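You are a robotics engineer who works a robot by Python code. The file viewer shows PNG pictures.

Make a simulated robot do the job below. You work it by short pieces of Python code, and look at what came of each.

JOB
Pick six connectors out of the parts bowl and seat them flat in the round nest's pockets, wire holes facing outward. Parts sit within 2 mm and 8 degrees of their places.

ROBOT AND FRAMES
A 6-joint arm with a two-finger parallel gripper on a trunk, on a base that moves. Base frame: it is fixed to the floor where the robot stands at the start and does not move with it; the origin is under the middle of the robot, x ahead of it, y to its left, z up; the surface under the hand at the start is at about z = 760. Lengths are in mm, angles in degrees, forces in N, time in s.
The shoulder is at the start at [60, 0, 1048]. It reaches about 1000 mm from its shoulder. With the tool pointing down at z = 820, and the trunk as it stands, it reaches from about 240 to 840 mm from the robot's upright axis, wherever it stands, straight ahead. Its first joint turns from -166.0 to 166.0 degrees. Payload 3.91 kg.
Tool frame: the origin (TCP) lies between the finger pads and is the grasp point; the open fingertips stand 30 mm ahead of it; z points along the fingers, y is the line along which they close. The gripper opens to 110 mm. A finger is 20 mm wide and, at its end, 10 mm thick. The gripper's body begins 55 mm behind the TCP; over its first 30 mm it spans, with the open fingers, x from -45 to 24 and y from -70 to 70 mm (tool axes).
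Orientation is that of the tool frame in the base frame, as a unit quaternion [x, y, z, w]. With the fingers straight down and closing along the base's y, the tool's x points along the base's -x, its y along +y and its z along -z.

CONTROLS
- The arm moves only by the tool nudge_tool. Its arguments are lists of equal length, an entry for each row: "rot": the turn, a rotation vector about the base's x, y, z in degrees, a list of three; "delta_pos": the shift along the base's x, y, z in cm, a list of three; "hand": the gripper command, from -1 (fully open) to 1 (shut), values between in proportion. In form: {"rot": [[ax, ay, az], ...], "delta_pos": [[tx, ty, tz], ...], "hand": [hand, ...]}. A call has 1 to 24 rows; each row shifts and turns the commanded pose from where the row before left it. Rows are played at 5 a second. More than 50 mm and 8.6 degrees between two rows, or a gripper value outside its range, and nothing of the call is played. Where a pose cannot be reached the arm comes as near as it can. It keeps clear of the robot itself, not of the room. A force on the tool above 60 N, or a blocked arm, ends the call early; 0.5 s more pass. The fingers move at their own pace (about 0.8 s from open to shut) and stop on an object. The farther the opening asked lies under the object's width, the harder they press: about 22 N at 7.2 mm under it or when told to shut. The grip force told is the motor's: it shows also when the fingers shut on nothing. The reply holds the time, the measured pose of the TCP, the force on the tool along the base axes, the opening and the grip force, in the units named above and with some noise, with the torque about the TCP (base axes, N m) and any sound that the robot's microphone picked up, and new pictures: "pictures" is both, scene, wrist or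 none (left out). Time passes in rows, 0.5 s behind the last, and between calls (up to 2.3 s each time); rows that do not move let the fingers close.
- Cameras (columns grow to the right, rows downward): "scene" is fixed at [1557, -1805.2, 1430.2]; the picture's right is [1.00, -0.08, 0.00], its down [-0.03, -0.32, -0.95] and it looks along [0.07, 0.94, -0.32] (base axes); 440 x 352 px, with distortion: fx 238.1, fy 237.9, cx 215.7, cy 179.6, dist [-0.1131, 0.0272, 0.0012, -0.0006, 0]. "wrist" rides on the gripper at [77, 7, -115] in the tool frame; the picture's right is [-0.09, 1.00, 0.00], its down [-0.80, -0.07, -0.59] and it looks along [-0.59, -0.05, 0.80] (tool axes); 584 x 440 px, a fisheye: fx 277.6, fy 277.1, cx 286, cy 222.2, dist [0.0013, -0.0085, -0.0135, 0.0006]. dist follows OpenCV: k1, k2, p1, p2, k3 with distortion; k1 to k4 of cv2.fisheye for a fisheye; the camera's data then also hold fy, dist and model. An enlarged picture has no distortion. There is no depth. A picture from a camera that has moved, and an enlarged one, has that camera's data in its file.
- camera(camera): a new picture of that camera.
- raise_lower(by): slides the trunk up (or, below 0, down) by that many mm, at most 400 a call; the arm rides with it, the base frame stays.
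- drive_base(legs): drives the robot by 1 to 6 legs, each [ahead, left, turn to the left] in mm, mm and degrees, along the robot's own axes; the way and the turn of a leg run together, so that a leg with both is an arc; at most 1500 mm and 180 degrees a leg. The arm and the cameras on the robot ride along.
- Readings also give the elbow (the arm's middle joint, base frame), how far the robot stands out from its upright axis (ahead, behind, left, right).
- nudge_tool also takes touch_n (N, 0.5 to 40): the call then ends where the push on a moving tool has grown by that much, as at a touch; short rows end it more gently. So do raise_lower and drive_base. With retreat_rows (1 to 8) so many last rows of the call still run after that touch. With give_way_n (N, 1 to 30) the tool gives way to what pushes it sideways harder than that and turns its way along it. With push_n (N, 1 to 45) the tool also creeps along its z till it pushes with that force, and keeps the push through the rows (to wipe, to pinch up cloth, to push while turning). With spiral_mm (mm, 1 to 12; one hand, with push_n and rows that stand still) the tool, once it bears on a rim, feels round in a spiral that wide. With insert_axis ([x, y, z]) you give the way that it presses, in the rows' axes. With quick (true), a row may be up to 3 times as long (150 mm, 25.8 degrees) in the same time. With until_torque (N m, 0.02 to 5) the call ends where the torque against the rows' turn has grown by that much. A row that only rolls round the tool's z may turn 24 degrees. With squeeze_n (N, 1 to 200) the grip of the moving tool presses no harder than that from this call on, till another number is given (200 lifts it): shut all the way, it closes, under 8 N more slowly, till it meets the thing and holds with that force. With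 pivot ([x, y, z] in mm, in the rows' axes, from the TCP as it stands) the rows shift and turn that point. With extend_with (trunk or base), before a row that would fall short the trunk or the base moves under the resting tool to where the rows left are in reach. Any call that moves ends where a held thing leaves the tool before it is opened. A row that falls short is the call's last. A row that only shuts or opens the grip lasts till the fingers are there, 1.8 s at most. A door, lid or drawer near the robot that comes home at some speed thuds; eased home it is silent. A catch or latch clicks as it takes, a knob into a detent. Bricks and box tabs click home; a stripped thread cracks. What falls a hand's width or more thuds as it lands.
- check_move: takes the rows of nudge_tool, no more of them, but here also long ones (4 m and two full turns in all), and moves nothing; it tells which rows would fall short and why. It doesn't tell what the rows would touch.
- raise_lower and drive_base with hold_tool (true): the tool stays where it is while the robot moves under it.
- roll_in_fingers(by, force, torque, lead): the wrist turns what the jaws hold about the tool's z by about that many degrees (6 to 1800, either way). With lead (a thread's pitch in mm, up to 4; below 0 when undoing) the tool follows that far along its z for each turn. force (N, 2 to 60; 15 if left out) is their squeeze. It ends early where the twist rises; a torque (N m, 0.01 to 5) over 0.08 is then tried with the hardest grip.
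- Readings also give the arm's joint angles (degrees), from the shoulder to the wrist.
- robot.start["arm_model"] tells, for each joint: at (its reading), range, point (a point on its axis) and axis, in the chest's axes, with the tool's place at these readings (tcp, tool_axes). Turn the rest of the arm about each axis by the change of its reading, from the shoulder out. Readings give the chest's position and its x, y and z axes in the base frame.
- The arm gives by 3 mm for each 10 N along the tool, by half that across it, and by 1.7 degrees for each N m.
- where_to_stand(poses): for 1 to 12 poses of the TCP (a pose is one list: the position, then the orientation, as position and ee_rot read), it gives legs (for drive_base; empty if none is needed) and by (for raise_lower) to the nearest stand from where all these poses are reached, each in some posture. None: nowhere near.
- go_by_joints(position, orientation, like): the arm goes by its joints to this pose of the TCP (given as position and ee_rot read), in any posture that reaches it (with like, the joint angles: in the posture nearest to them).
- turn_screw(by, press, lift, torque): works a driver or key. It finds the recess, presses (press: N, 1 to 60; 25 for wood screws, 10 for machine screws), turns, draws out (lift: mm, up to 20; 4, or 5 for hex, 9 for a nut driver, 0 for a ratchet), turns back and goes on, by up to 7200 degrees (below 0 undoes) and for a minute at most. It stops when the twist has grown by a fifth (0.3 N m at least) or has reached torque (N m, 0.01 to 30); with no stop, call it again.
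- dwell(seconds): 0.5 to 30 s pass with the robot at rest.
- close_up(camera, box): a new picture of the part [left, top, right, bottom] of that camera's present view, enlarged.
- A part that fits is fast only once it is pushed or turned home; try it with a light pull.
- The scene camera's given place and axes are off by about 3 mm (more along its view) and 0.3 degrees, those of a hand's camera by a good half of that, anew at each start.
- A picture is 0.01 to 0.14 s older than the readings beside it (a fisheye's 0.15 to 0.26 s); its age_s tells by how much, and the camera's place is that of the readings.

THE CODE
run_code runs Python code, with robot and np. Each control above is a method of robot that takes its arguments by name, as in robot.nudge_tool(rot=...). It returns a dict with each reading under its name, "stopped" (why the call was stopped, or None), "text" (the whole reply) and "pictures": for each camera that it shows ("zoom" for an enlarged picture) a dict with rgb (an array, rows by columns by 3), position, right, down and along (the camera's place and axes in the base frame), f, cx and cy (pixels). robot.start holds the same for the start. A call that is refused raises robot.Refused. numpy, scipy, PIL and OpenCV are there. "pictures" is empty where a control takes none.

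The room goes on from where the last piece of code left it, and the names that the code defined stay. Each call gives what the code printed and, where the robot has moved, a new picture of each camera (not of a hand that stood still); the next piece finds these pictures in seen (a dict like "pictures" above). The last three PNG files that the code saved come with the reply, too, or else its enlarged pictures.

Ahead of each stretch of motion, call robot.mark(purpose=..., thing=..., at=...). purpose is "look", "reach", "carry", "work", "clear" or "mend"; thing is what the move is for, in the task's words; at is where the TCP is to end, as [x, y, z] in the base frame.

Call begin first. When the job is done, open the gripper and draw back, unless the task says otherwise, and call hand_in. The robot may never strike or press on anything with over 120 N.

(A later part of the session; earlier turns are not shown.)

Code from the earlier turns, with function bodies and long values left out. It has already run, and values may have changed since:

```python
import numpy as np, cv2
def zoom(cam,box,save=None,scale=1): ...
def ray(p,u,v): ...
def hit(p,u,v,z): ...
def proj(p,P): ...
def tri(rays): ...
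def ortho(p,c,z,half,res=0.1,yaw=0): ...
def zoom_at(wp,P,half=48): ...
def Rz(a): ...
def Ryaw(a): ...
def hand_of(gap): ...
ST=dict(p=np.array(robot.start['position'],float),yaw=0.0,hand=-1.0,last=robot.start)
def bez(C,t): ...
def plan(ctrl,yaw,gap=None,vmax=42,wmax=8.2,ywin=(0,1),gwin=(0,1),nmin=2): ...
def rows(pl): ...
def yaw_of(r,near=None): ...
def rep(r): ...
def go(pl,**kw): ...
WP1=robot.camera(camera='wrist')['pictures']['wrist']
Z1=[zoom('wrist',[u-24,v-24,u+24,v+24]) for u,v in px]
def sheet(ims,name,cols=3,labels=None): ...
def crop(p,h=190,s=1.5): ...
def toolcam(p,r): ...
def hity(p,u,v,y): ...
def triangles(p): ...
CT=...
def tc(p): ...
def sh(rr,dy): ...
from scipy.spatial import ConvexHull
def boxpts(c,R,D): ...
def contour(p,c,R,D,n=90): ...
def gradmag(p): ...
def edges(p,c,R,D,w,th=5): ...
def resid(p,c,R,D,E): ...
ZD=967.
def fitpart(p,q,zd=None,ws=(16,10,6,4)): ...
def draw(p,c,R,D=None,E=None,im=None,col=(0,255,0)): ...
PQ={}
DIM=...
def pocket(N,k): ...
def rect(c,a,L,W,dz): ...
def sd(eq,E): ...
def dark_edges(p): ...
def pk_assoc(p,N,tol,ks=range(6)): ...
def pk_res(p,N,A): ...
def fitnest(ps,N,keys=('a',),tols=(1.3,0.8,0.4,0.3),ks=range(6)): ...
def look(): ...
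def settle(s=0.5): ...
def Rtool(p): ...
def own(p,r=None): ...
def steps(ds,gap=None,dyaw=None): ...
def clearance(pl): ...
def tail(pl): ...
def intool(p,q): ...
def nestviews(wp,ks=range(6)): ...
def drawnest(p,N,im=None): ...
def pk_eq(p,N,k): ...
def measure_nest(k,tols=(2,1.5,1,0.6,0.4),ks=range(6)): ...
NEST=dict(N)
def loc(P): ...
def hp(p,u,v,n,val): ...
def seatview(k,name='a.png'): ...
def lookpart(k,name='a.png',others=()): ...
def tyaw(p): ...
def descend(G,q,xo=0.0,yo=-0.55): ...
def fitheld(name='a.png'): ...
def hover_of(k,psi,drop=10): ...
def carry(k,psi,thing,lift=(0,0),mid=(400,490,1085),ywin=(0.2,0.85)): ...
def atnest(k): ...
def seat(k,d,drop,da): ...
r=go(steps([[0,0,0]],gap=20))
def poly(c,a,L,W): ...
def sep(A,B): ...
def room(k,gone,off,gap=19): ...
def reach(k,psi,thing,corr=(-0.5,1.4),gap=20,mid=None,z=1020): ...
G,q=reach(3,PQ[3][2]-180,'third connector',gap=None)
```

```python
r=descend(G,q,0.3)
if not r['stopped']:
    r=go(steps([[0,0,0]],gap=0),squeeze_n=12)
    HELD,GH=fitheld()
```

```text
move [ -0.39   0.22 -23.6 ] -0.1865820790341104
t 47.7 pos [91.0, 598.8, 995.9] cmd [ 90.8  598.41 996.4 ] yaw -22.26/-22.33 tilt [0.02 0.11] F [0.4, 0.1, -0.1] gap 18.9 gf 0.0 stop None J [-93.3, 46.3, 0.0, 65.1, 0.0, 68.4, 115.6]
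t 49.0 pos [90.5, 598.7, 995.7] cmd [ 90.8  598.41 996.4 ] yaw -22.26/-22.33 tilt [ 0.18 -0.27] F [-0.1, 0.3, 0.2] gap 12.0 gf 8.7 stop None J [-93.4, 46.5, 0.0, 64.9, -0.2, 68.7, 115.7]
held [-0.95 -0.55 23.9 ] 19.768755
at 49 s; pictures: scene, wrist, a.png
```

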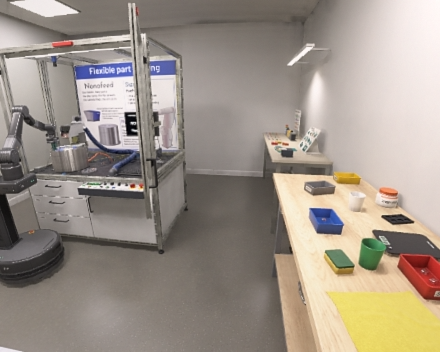

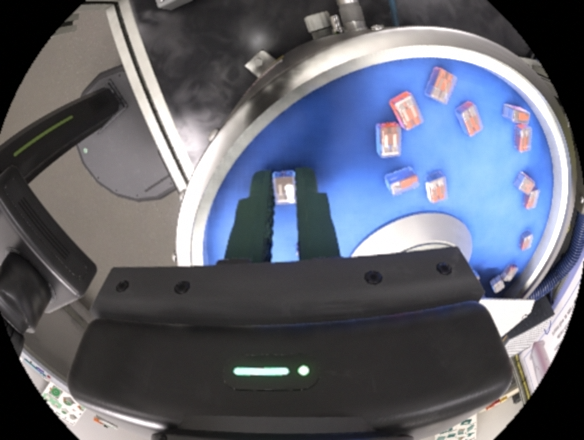

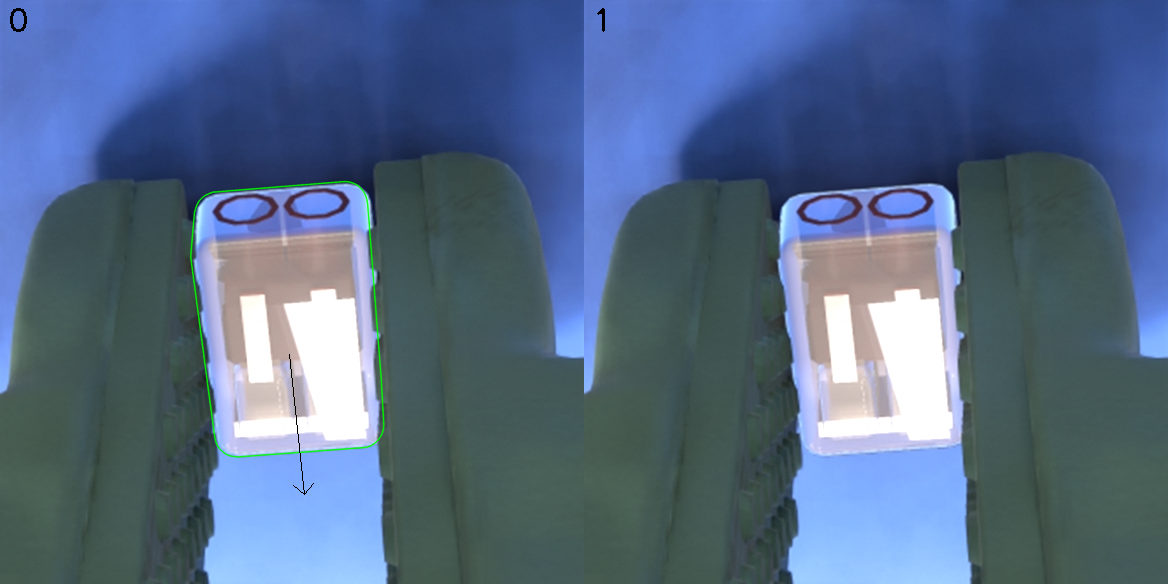

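```python
def setdepth(H,zt):
    c=CT['position']; X=c+(H-c)*(zt-c[2])/(H[2]-c[2]); X[1]=H[1]; return X
HELD=setdepth(HELD,24.6); print(HELD)
d,drop,da=carry(5,47.65,'third connector',lift=(10,0),mid=(370,470,1085))
```

```text
[-1.34 -0.55 24.6 ]
18 [ 0.23  2.58 23.99 47.04 52.99 47.07 44.59 40.56 34.3  31.25 36.46 54.67
 70.25 62.79 63.06 68.27 70.   70.25]
t 53.8 pos [447.4, 445.8, 827.7] cmd [447.14 444.22 828.3 ] yaw 47.54/47.65 tilt [-0.09  0.21] F [-0.7, -0.2, 0.1] gap 11.9 gf 11.5 stop None J [-55.2, 59.7, 0.0, 71.1, 0.2, 48.9, 7.5]
t 54.3 pos [447.4, 445.8, 827.7] cmd [447.14 444.22 828.3 ] yaw 47.54/47.65 tilt [-0.09  0.21] F [-0.6, 1.5, 1.0] gap 11.9 gf 10.5 stop None J [-55.2, 59.7, 0.0, 71.1, 0.2, 49.0, 7.5]
nest [475.26 472.99] 788.03 -12.39 955 0.18 | pocket-part [-0.38 -3.04] drop 10.27 dyaw 0.03
at 54 s; pictures: scene, wrist, a.png
```

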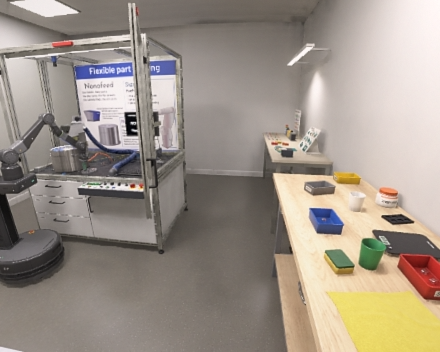

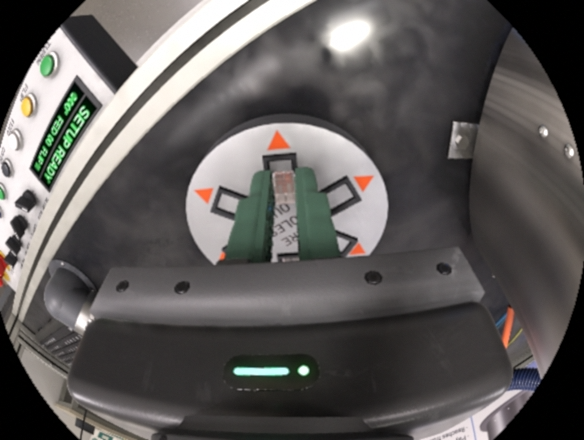

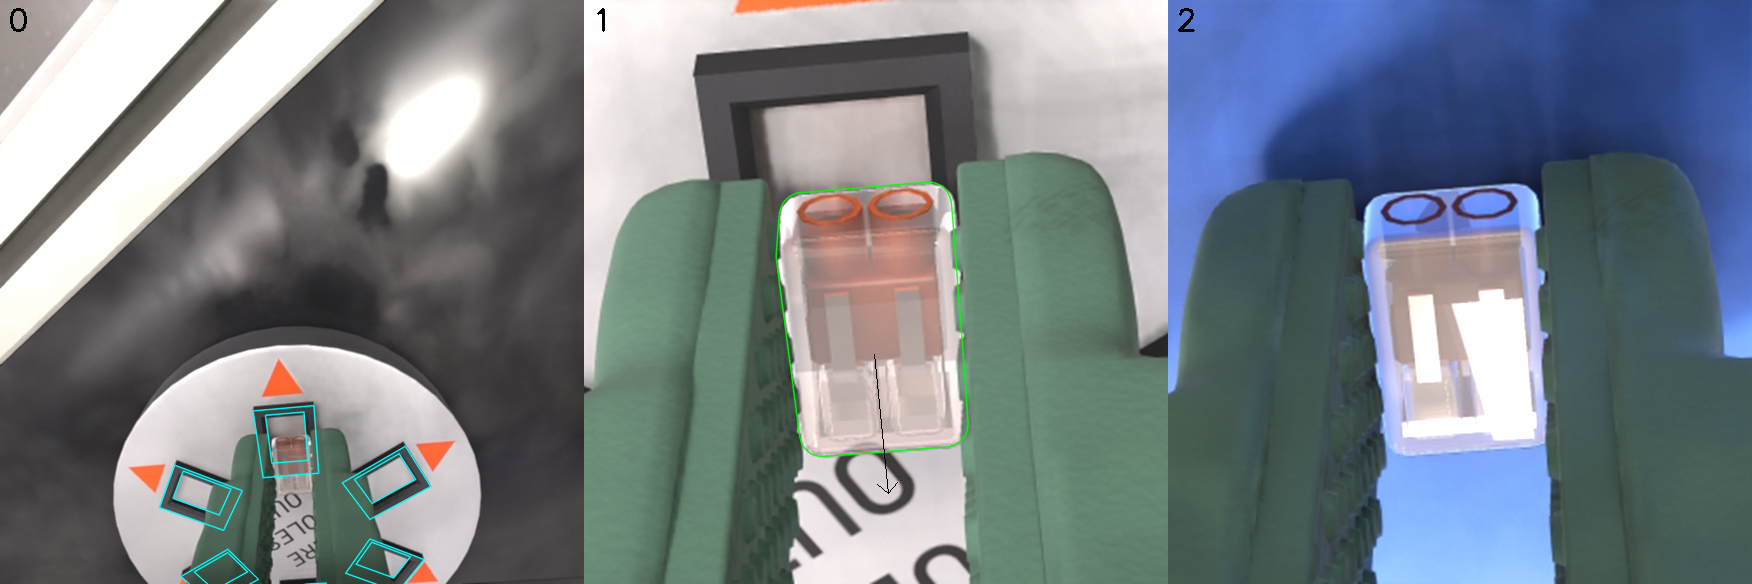

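```python
def measure_nest(k,tols=(2,1.5,1,0.6,0.4),ks=range(6)):
    back=np.cos(np.radians(pocket(NEST,k)[1]-ST['yaw']))<0
    p=own(zoom('wrist',[195,105,375,285] if back else [165,10,405,250]))
    N,n,e=fitnest([p],NEST,('a','z'),tols=(3,)+tuple(tols),ks=ks)
    c,a=pocket(N,k); pc=p['tcp']+Rtool(p).apply(HELD); da=(a-tyaw(p)+90)%180-90
    print('nest',N['c'],round(N['z'],2),round(N['a'],2),n,round(e,2),'| pocket-part',(c-pc)[:2],'drop %.2f dyaw %.2f'%(pc[2]-DIM[2]/2-c[2],da))
    return p,N,(c-pc)[:2],pc[2]-DIM[2]/2-c[2],da
NEST['c']=np.array([475.5,473.4]); NEST['z']=788.5
def seat(k,d,drop,da):
    if np.linalg.norm(d)>1.0:
        wl=np.array([0.7,0.3]); go(steps(np.c_[np.outer(wl,d),-(drop-5.5)*wl],dyaw=wl*da)); settle()
        _,_,d,drop,da=measure_nest(k)
        if np.linalg.norm(d)>2: return atnest(k)
    tot=drop+0.2; n=int(np.ceil(tot/1.4)); fr=np.linspace(1.3,0.7,n); fr/=fr.sum(); wl=np.r_[1,np.zeros(n-1)]
    go(steps(np.c_[np.outer(wl,d*0.9),-tot*fr],dyaw=wl*da),touch_n=9); r=settle(); print(r['mean force'])
    return atnest(k)
d,drop,da=seat(5,d,drop,da)
```

```text
t 55.1 pos [446.8, 441.8, 822.9] cmd [446.76 441.18 823.53] yaw 47.54/47.68 tilt [-0.09  0.21] F [0.1, 0.2, 0.2] gap 11.9 gf 11.1 stop None J [-55.1, 59.9, 0.0, 71.8, 0.2, 48.1, 7.4]
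t 55.6 pos [446.8, 441.8, 823.0] cmd [446.76 441.18 823.53] yaw 47.54/47.68 tilt [-0.09  0.21] F [0.0, -0.5, -0.1] gap 11.9 gf 10.8 stop None J [-55.1, 59.9, 0.0, 71.8, 0.2, 48.1, 7.4]
nest [475.78 472.36] 787.95 -12.44 1448 0.14 | pocket-part [0.7  0.35] drop 5.65 dyaw 0.02
t 56.8 pos [447.1, 444.7, 819.1] cmd [447.39 441.5  817.68] yaw 47.54/47.70 tilt [-0.05  0.1 ] F [1.0, 0.2, 3.9] gap 11.9 gf 10.7 stop None J [-55.1, 60.4, 0.0, 71.7, 0.2, 47.8, 7.4]
t 57.3 pos [447.2, 444.7, 819.0] cmd [447.39 441.5  817.68] yaw 47.54/47.70 tilt [-0.05  0.1 ] F [0.4, -0.3, 3.1] gap 11.9 gf 10.6 stop None J [-55.1, 60.4, 0.0, 71.6, 0.2, 47.8, 7.5]
[0.27, -0.14, 2.57]
nest [476.   474.75] 787.91 -12.45 1340 0.14 | pocket-part [ 0.53 -0.16] drop 1.69 dyaw -0.03
at 57 s; pictures: scene, wrist, a.png
```

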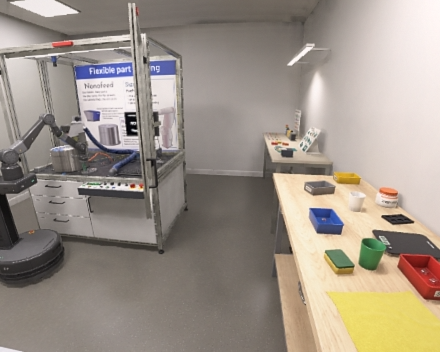

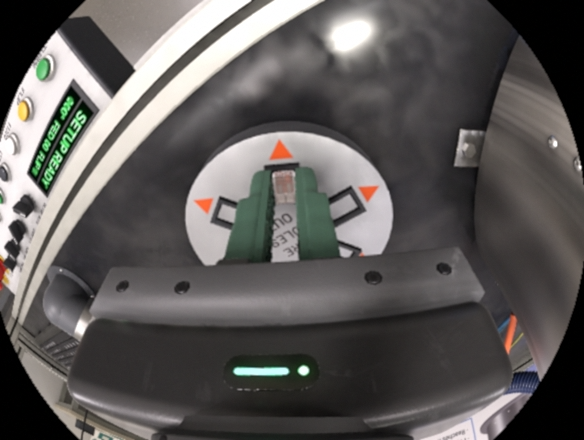

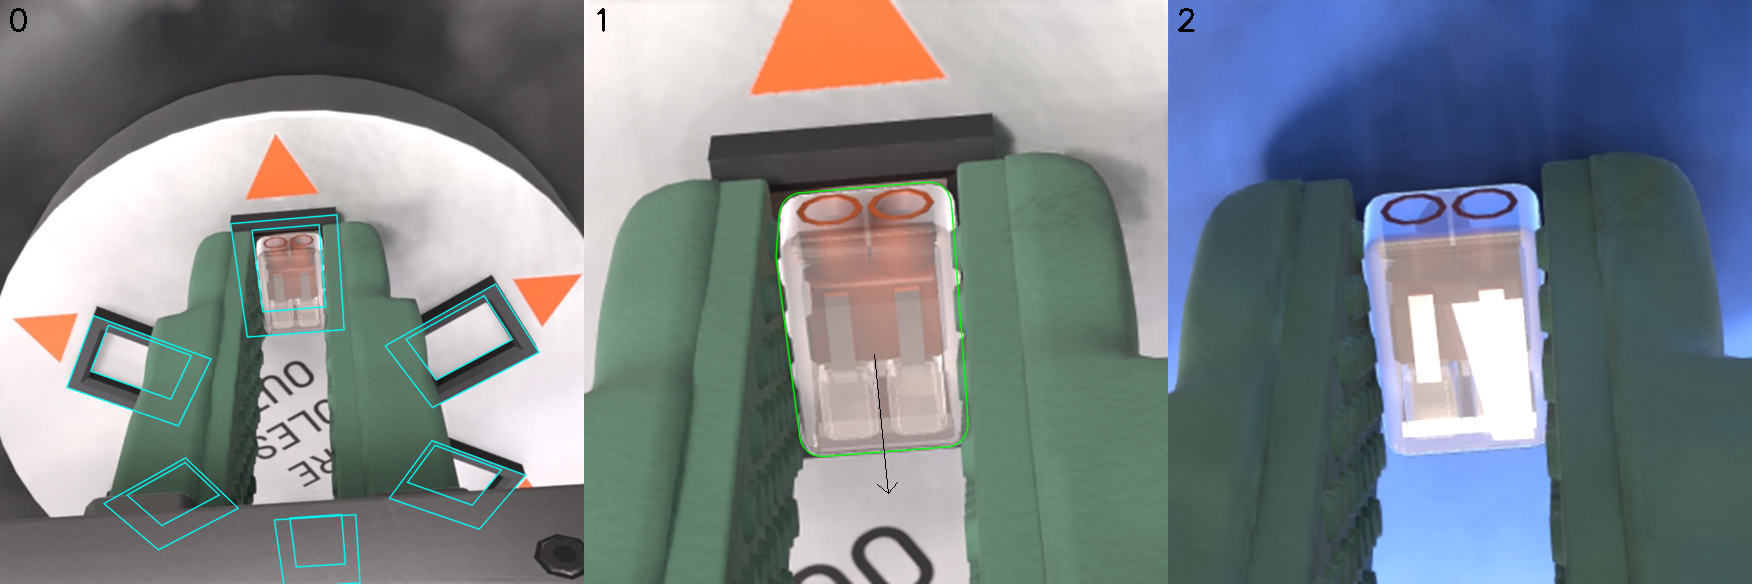

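```python
robot.mark(purpose='clear',thing='third connector',at=[447,443,850])
r=go(steps([[0.3,-0.1,0.5]],gap=20)); r=settle(); N=seatview(5)
```

```text
t 58.1 pos [447.5, 442.7, 818.1] cmd [447.69 441.4  818.18] yaw 47.65/47.70 tilt [-0.05  0.1 ] F [-0.4, 0.4, -0.2] gap 19.7 gf 0.1 stop None J [-55.2, 60.4, 0.0, 71.7, 0.2, 47.7, 7.5]
t 58.6 pos [447.7, 442.7, 818.4] cmd [447.69 441.4  818.18] yaw 47.65/47.70 tilt [-0.05  0.1 ] F [-0.1, 0.2, 0.3] gap 19.7 gf 0.0 stop None J [-55.1, 60.4, 0.0, 71.7, 0.2, 47.8, 7.5]
nest [477.12 472.73] 788.33 -12.42 1183 0.13 | pocket-part [ 1.11 -0.1 ] drop 0.68 dyaw 0.07
at 59 s; pictures: scene, wrist, a.png
```

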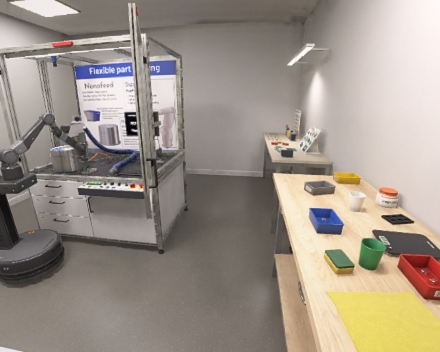

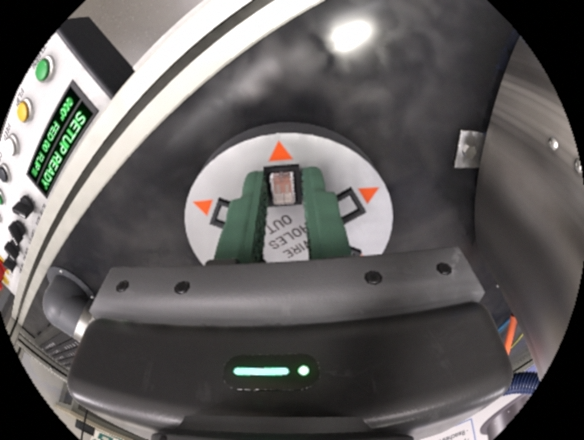

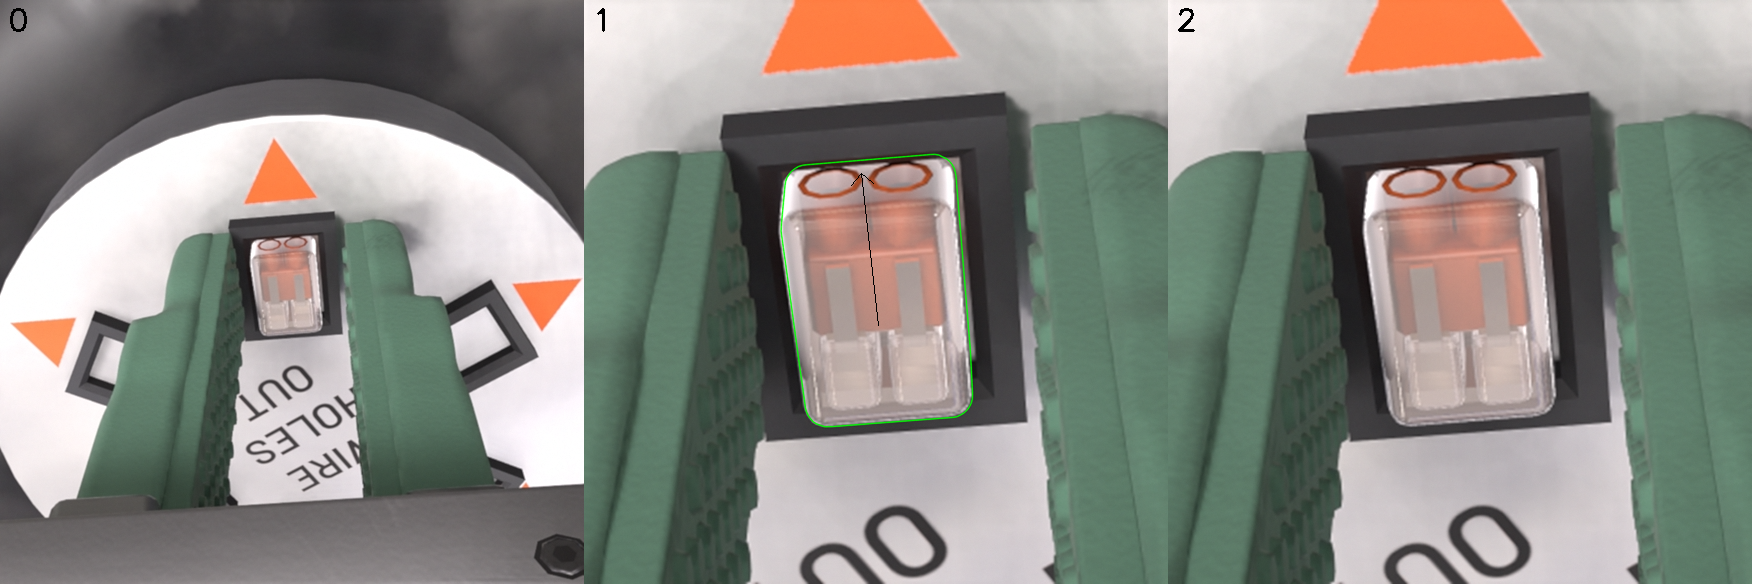

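```python
G,q=reach(5,PQ[5][2],'fourth connector',corr=(0.3,-0.3),gap=None,z=1018)
```

```text
18 [72.5  72.34 71.21 68.25 68.27 76.38 85.42 75.03 65.81 57.47 50.19 44.43
 40.87 38.15 33.34 24.76 13.21 12.11]
t 63.3 pos [260.0, 545.3, 1019.6] cmd [ 259.64  545.97 1018.  ] yaw 147.12/147.10 tilt [-0.17 -0.19] F [-0.1, 0.3, 0.1] gap 19.7 gf 0.0 stop None J [-76.3, 43.0, 0.0, 67.2, 0.1, 70.0, -70.8]
t 63.8 pos [260.0, 545.3, 1019.6] cmd [ 259.64  545.97 1018.  ] yaw 147.12/147.10 tilt [-0.17 -0.19] F [-1.3, -0.8, -1.2] gap 19.7 gf 0.0 stop None J [-76.3, 43.1, 0.0, 67.2, 0.1, 70.0, -70.8]
cam in tool [  74.91    4.53 -114.34]
part 5 [260.39 546.48 147.4 ] was [259.34 546.27 147.1 ] 0.15 44 in tool [-0.36 -1.41 47.8 ]
at 64 s; pictures: scene, wrist, a.png
```

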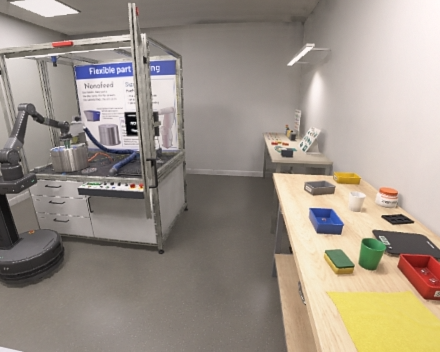

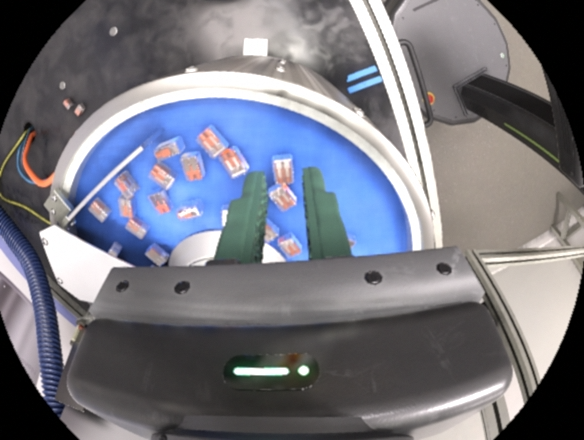

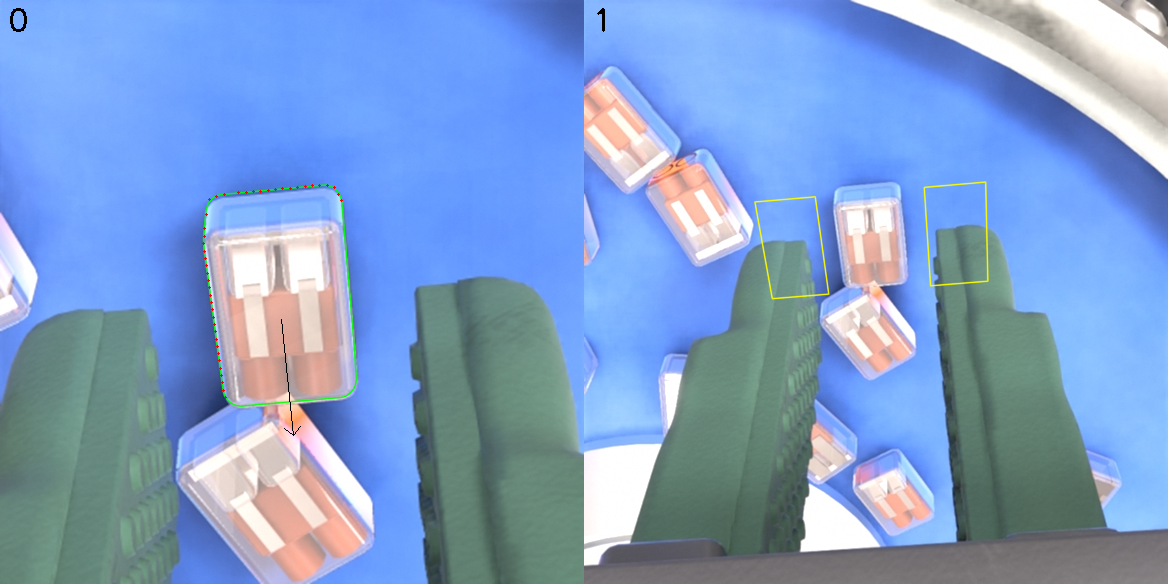

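```python
def descend(G,q,xo=0.0,yo=-0.55):
    da=(q[2]-tyaw(G)+90)%180-90
    d=np.r_[q[:2],ZD+DIM[2]/2]-(Rz(da)*Rtool(G)).apply([xo,yo,25.9])-G['tcp']; d[2]=997.6-ST['p'][2]; print('move',d,da)
    n=int(np.ceil((-d[2]-2)/5)); dz=[(d[2]+2)/n]*n+[-2]
    wl=np.r_[0.7,0.3,np.zeros(n-1)]
    r=go(steps(np.c_[np.outer(wl,d[:2]),dz],dyaw=wl*da),touch_n=4); return r
r=descend(G,q,-2.5,-1.3)
if not r['stopped'] and abs(r['wrist_force'][2])<2:
    r=go(steps([[0,0,0]],gap=0),squeeze_n=12)
    HELD,GH=fitheld()
```

```text
move [  1.83  -1.15 -20.4 ] 0.32264805592245693
t 65.3 pos [260.7, 545.8, 997.4] cmd [261.48 544.81 997.6 ] yaw 147.12/147.42 tilt [-0.17 -0.19] F [-0.1, 0.1, 0.3] gap 19.7 gf 0.0 stop None J [-76.2, 44.4, 0.0, 68.7, 0.1, 67.2, -70.9]
t 67.1 pos [260.4, 546.0, 997.3] cmd [261.48 544.81 997.6 ] yaw 147.48/147.42 tilt [-0.08  0.14] F [0.4, 0.7, 0.6] gap 11.9 gf 8.9 stop None J [-76.2, 44.2, 0.0, 69.0, 0.1, 66.7, -71.3]
held [-2.75 -0.55 25.5 ] 23.386774
at 67 s; pictures: scene, wrist, a.png
```

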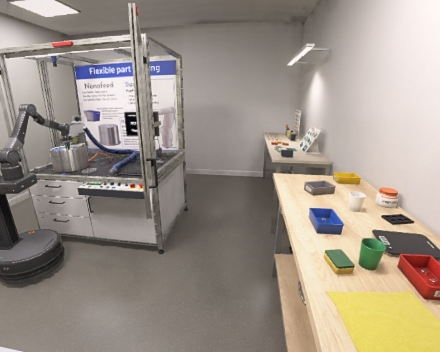

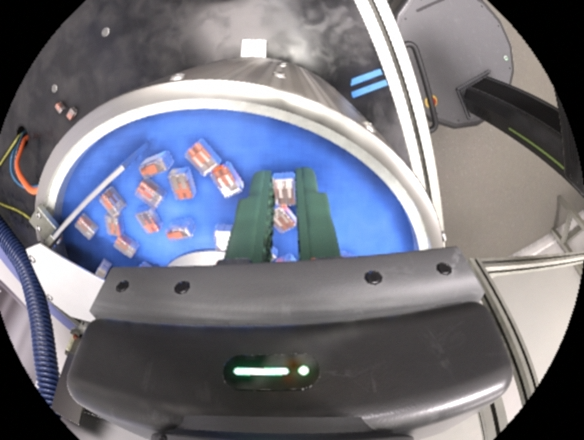

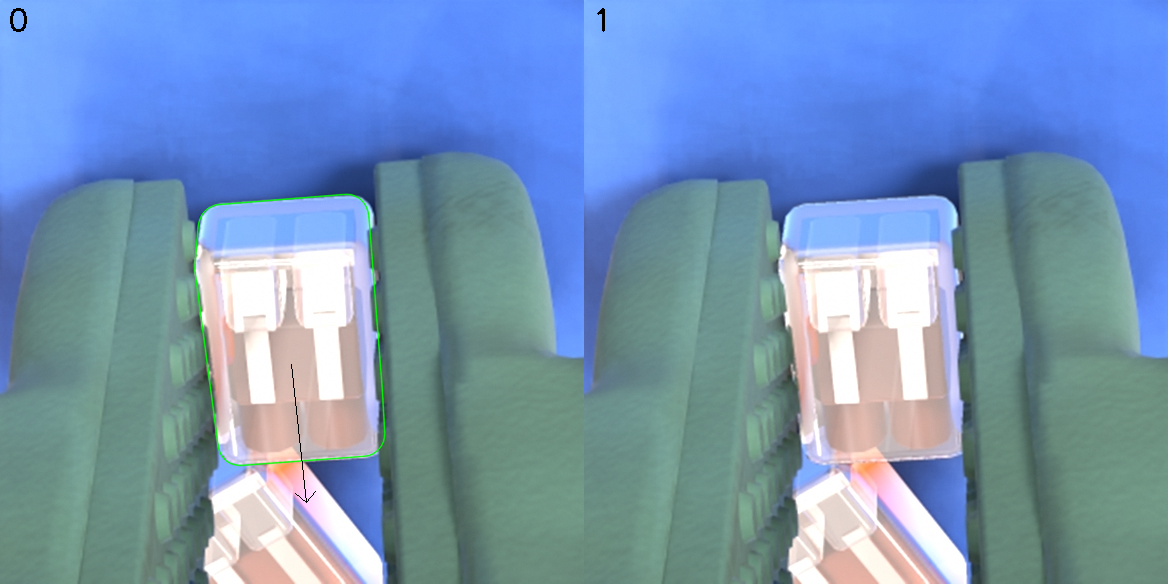

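```python
NEST['c']=np.array([475.7,473.0])
d,drop,da=carry(1,107.65,'fourth connector',lift=(3,0),mid=(440,480,1075),ywin=(0.25,0.85))
```

```text
14 [11.48  9.65 22.08 40.32 43.62 48.5  57.23 67.49 60.48 37.15 35.28 36.42
 36.74 36.77]
t 70.7 pos [464.9, 508.0, 828.8] cmd [463.88 508.33 828.8 ] yaw 107.41/107.65 tilt [ 0.02 -0.16] F [-0.2, -1.3, 0.9] gap 11.9 gf 11.1 stop None J [-57.2, 65.3, 0.0, 57.8, 0.0, 56.8, -50.3]
t 71.2 pos [464.9, 508.1, 829.0] cmd [463.88 508.33 828.8 ] yaw 107.41/107.65 tilt [ 0.02 -0.16] F [-0.3, 0.4, -0.1] gap 11.9 gf 10.9 stop None J [-57.2, 65.3, 0.0, 57.8, 0.0, 56.8, -50.3]
nest [477.81 473.19] 789.06 -12.37 3058 0.17 | pocket-part [1.07 0.46] drop 9.63 dyaw 0.07
at 71 s; pictures: scene, wrist, a.png
```

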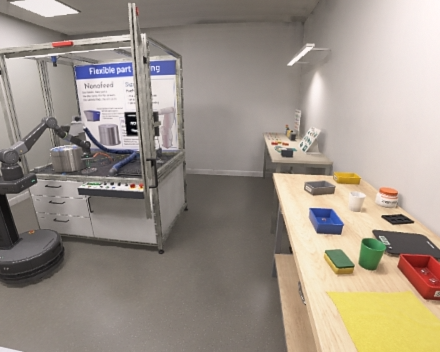

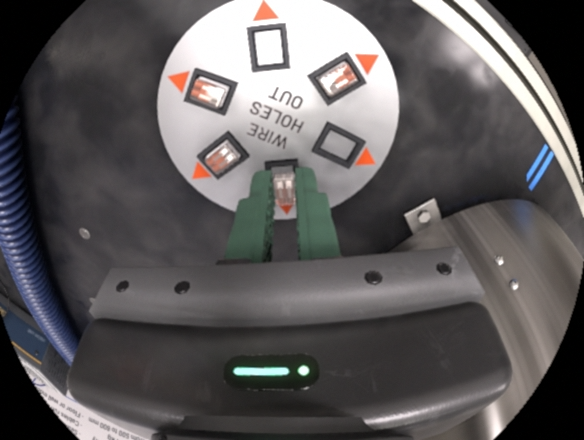

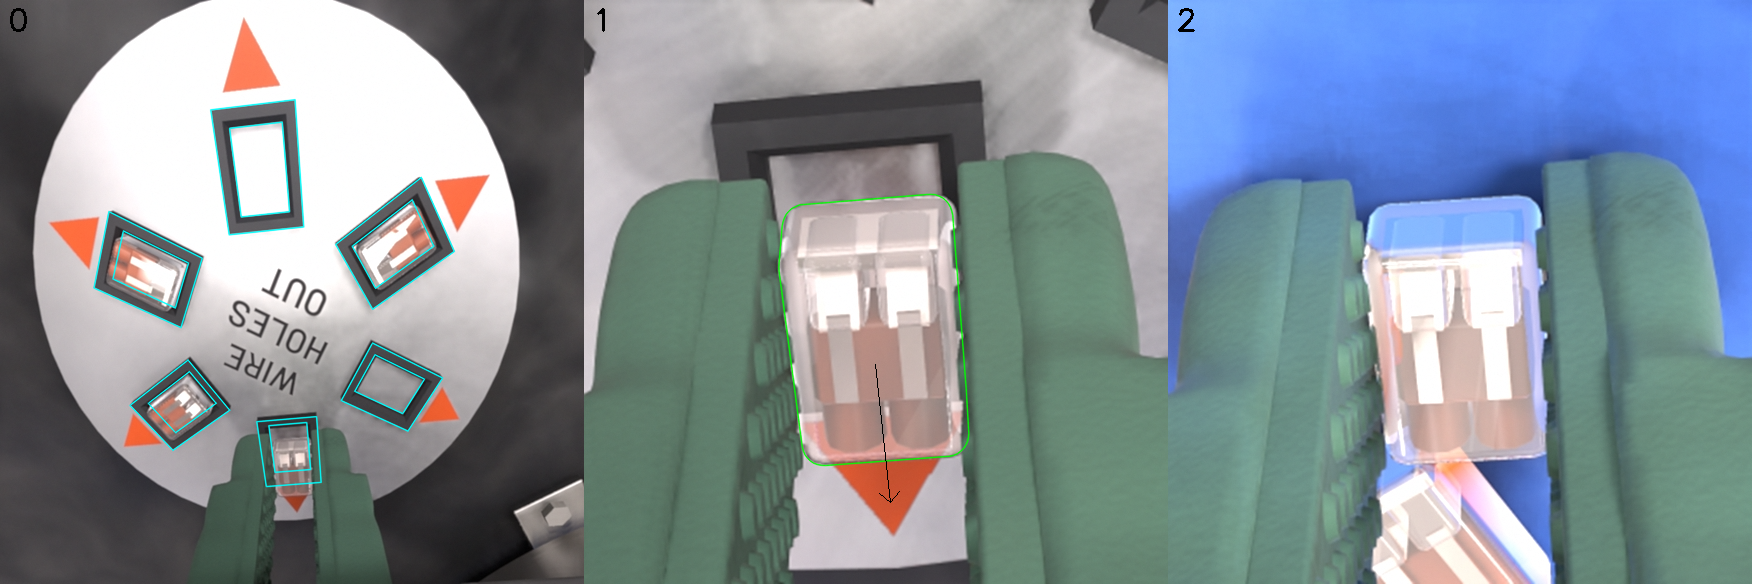

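```python
NEST['c']=np.array([477.0,473.2])
d,drop,da=seat(1,d,drop,da)
```

```text
t 71.9 pos [464.0, 509.1, 824.0] cmd [464.95 508.79 824.67] yaw 107.41/107.72 tilt [ 0.02 -0.16] F [0.1, 0.0, 0.1] gap 11.9 gf 10.8 stop None J [-57.2, 65.7, 0.0, 57.5, 0.0, 56.7, -50.3]
t 72.4 pos [464.0, 509.2, 824.1] cmd [464.95 508.79 824.67] yaw 107.41/107.72 tilt [ 0.02 -0.16] F [0.4, -0.6, -0.7] gap 11.9 gf 10.4 stop None J [-57.2, 65.7, 0.0, 57.5, 0.0, 56.7, -50.3]
nest [476.03 473.42] 787.9 -12.34 3182 0.19 | pocket-part [ 0.17 -0.39] drop 5.89 dyaw 0.07
t 73.8 pos [464.9, 510.1, 818.5] cmd [465.1  508.44 818.57] yaw 107.41/107.79 tilt [ 0.02 -0.16] F [0.4, -0.5, -0.4] gap 11.9 gf 11.1 stop None J [-57.2, 66.3, 0.0, 57.4, -0.1, 56.1, -50.3]
t 74.3 pos [464.9, 510.1, 818.5] cmd [465.1  508.44 818.57] yaw 107.41/107.79 tilt [ 0.18 -0.14] F [0.1, -0.4, 0.0] gap 11.9 gf 10.7 stop None J [-57.3, 66.3, 0.0, 57.4, -0.1, 56.1, -50.2]
[0.17, 0.57, 0.24]
nest [477.08 473.95] 788.82 -12.33 3083 0.18 | pocket-part [ 0.29 -0.78] drop -0.63 dyaw 0.06
at 74 s; pictures: scene, wrist, a.png
```

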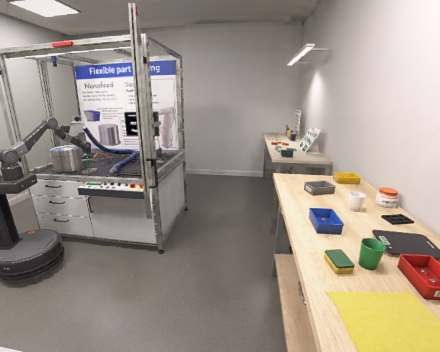

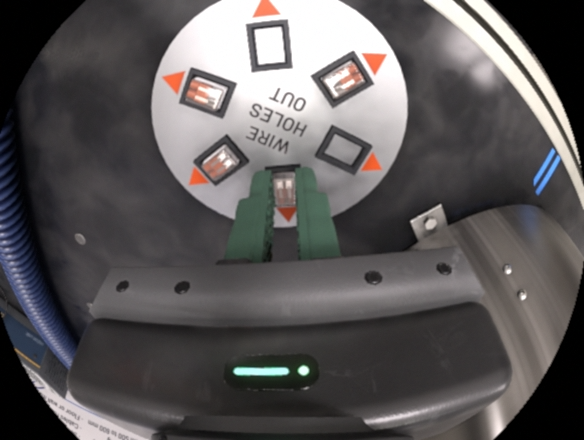

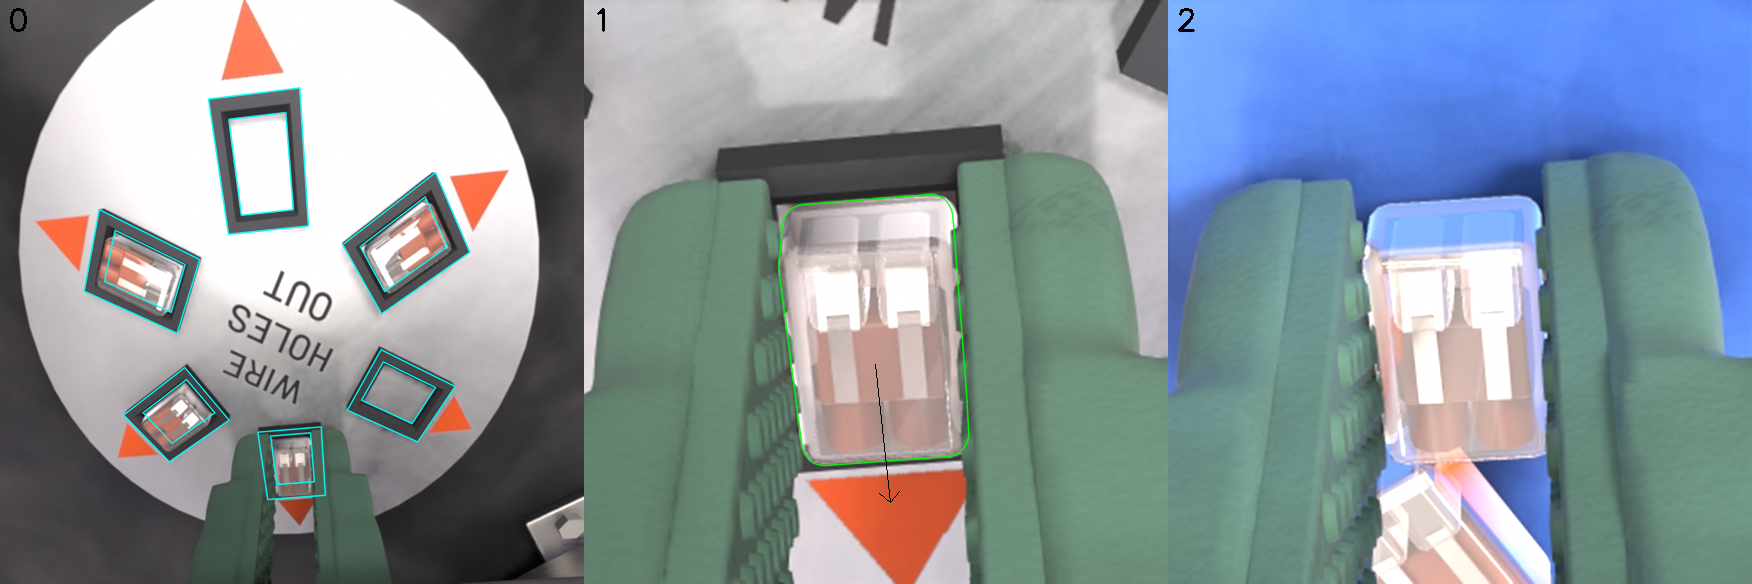

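```python
robot.mark(purpose='clear',thing='fourth connector',at=[465,509,850])
r=go(steps([[0,0,0]],gap=18)); N=seatview(1)
```

```text
t 75.1 pos [464.4, 510.0, 818.4] cmd [465.1  508.44 818.57] yaw 107.41/107.79 tilt [ 0.02 -0.16] F [-0.7, 1.0, 0.5] gap 18.0 gf 0.1 stop None J [-57.3, 66.3, 0.0, 57.4, -0.1, 56.2, -50.2]
nest [476.83 473.93] 788.79 -12.34 3295 0.2 | pocket-part [ 0.57 -0.67] drop -0.70 dyaw 0.05
at 75 s; pictures: scene, wrist, a.png
```

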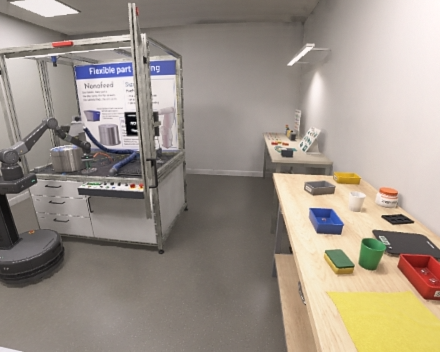

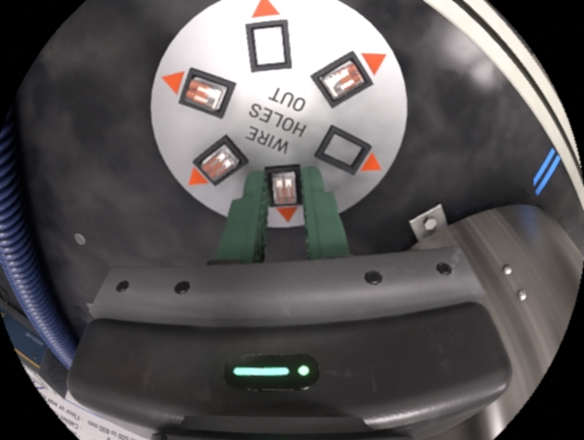

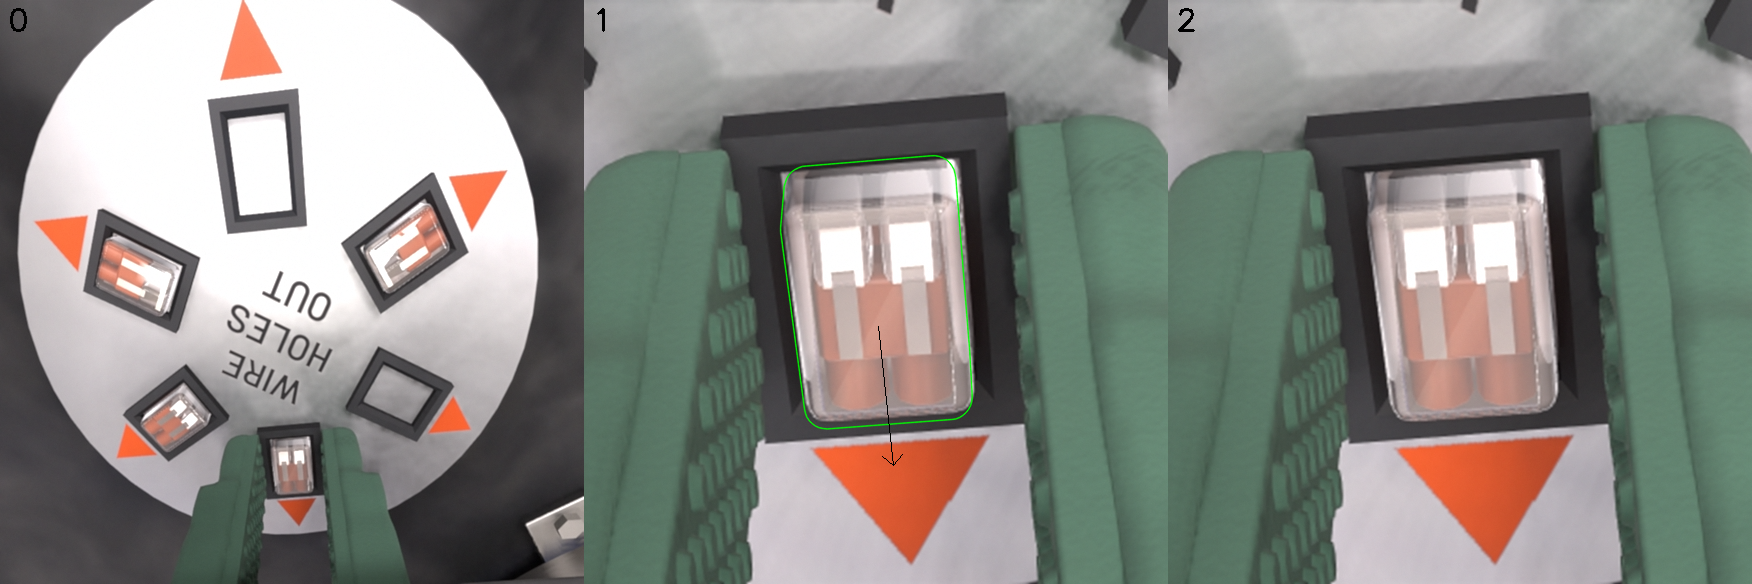

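```python
G,q=reach(6,PQ[6][2],'fifth connector',corr=(1.0,-0.5),gap=None,z=1016)
```

```text
15 [37.77 37.59 36.79 35.29 38.53 63.82 60.77 51.72 44.42 41.06 40.27 35.35
 27.78 24.35 26.08]
t 79.1 pos [244.1, 560.0, 1015.0] cmd [ 244.71  558.49 1016.  ] yaw 176.91/177.15 tilt [-0.   -0.11] F [-0.8, 0.3, 0.3] gap 18.0 gf 0.1 stop None J [-78.1, 44.0, 0.0, 66.0, -0.1, 70.0, -98.7]
t 79.6 pos [244.1, 560.0, 1015.0] cmd [ 244.71  558.49 1016.  ] yaw 176.91/177.15 tilt [-0.   -0.11] F [0.3, -0.7, 0.2] gap 18.0 gf 0.2 stop None J [-78.1, 44.0, 0.0, 66.0, -0.1, 70.0, -98.7]
cam in tool [  77.3     7.27 -114.68]
part 6 [244.37 561.98 176.34] was [243.71 558.99 177.15] 0.33 62 in tool [ 0.07 -2.11 43.2 ]
at 80 s; pictures: scene, wrist, a.png
```

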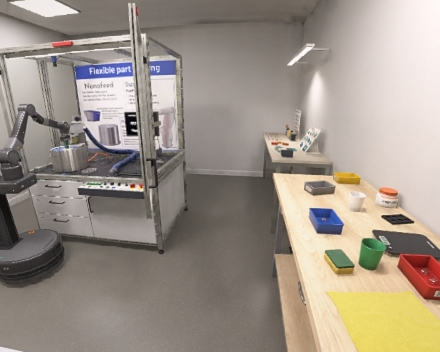

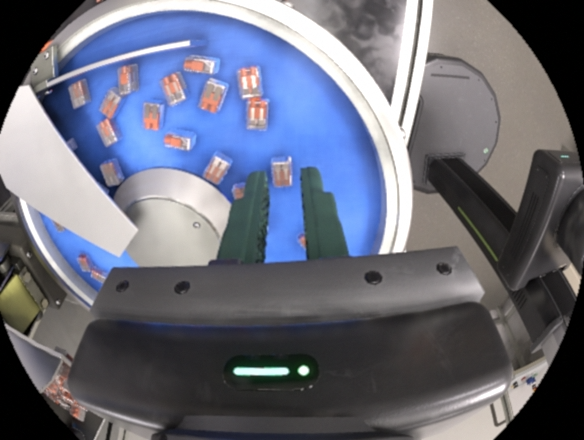

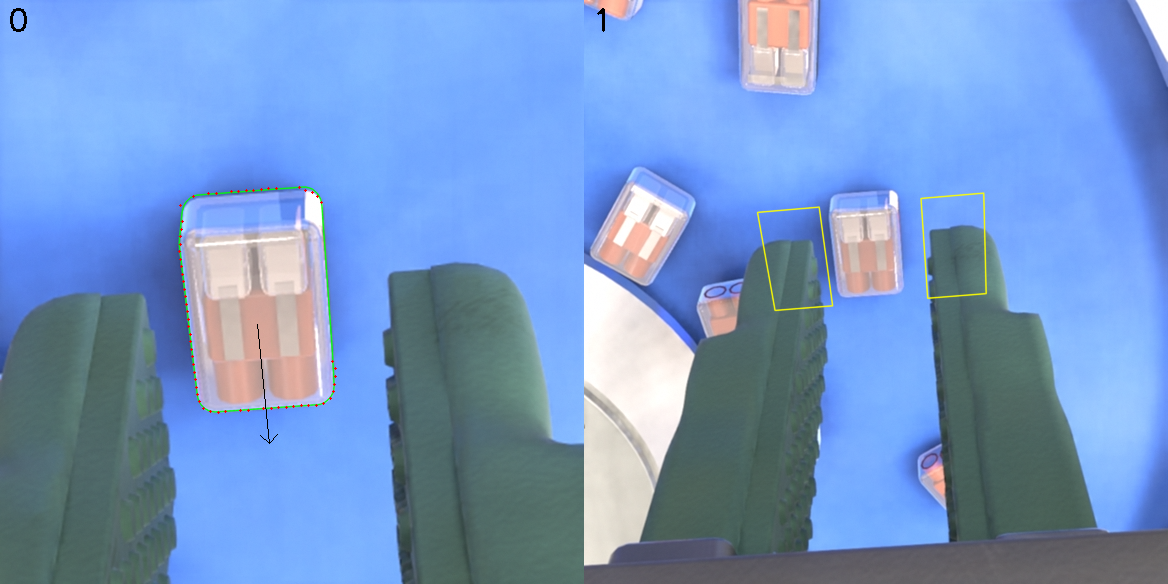

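```python
wp=own(look()); ims=[]
for k in (9,10,17):
    Gk=own(zoom_at(wp,np.r_[PQ[k][:2]+[0.7,3],972],40)); qq,E,e=fitpart(Gk,PQ[k]+[0.7,3,0],ws=(20,12,6,4)); print(k,qq,PQ[k],e); PQ[k]=qq
    ims.append(draw(Gk,np.r_[qq[:2],ZD+DIM[2]/2],Rz(qq[2]),E=E))
sheet(ims,'b.png',labels=[9,10,17])
for off in(-6,-5,-4,-3,-2,0): print('   ',off,room(9,[0,3,4,5,6],off,18))
r=descend(G,q,-1.5,-0.9)
if not r['stopped'] and abs(r['wrist_force'][2])<2:
    r=go(steps([[0,0,0]],gap=0),squeeze_n=12)
    HELD,GH=fitheld()
```

```text
cam in tool [  77.3     7.27 -114.68]
9 [283.83 570.35 -12.24] [283.37 567.68 -12.17] 0.3199723759658184
10 [303.03 571.19  -2.57] [302.47 568.38  -2.43] 0.08039841367650524
17 [299.79 593.56 -31.93] [299.25 590.74 -32.59] 0.5448742469399122
    -6 [(7.5, 10), (2.0, 17)]
    -5 [(6.5, 10), (1.7, 17)]
    -4 [(6.2, 10), (1.3, 17)]
    -3 [(6.2, 10), (1.0, 17)]
    -2 [(6.2, 10), (0.4, 10)]
    0 [(6.2, 10), (-0.8, 10)]
move [  1.66   1.06 -18.4 ] -0.5684515167896791
t 81.0 pos [245.9, 560.6, 997.4] cmd [246.37 559.55 997.6 ] yaw 176.45/176.58 tilt [ 0.1  -0.35] F [0.4, 0.2, 0.6] gap 18.0 gf 0.1 stop None J [-78.0, 45.4, 0.0, 66.7, -0.1, 68.0, -98.3]
t 82.3 pos [246.0, 559.7, 997.3] cmd [246.37 559.55 997.6 ] yaw 176.33/176.58 tilt [ 0.11 -0.  ] F [0.0, 0.0, -0.5] gap 11.8 gf 10.3 stop None J [-78.0, 45.2, 0.0, 67.0, -0.1, 67.8, -98.3]
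held [-1.8  -0.55 25.5 ] 17.500462
at 82 s; pictures: scene, wrist, b.png, a.png
```

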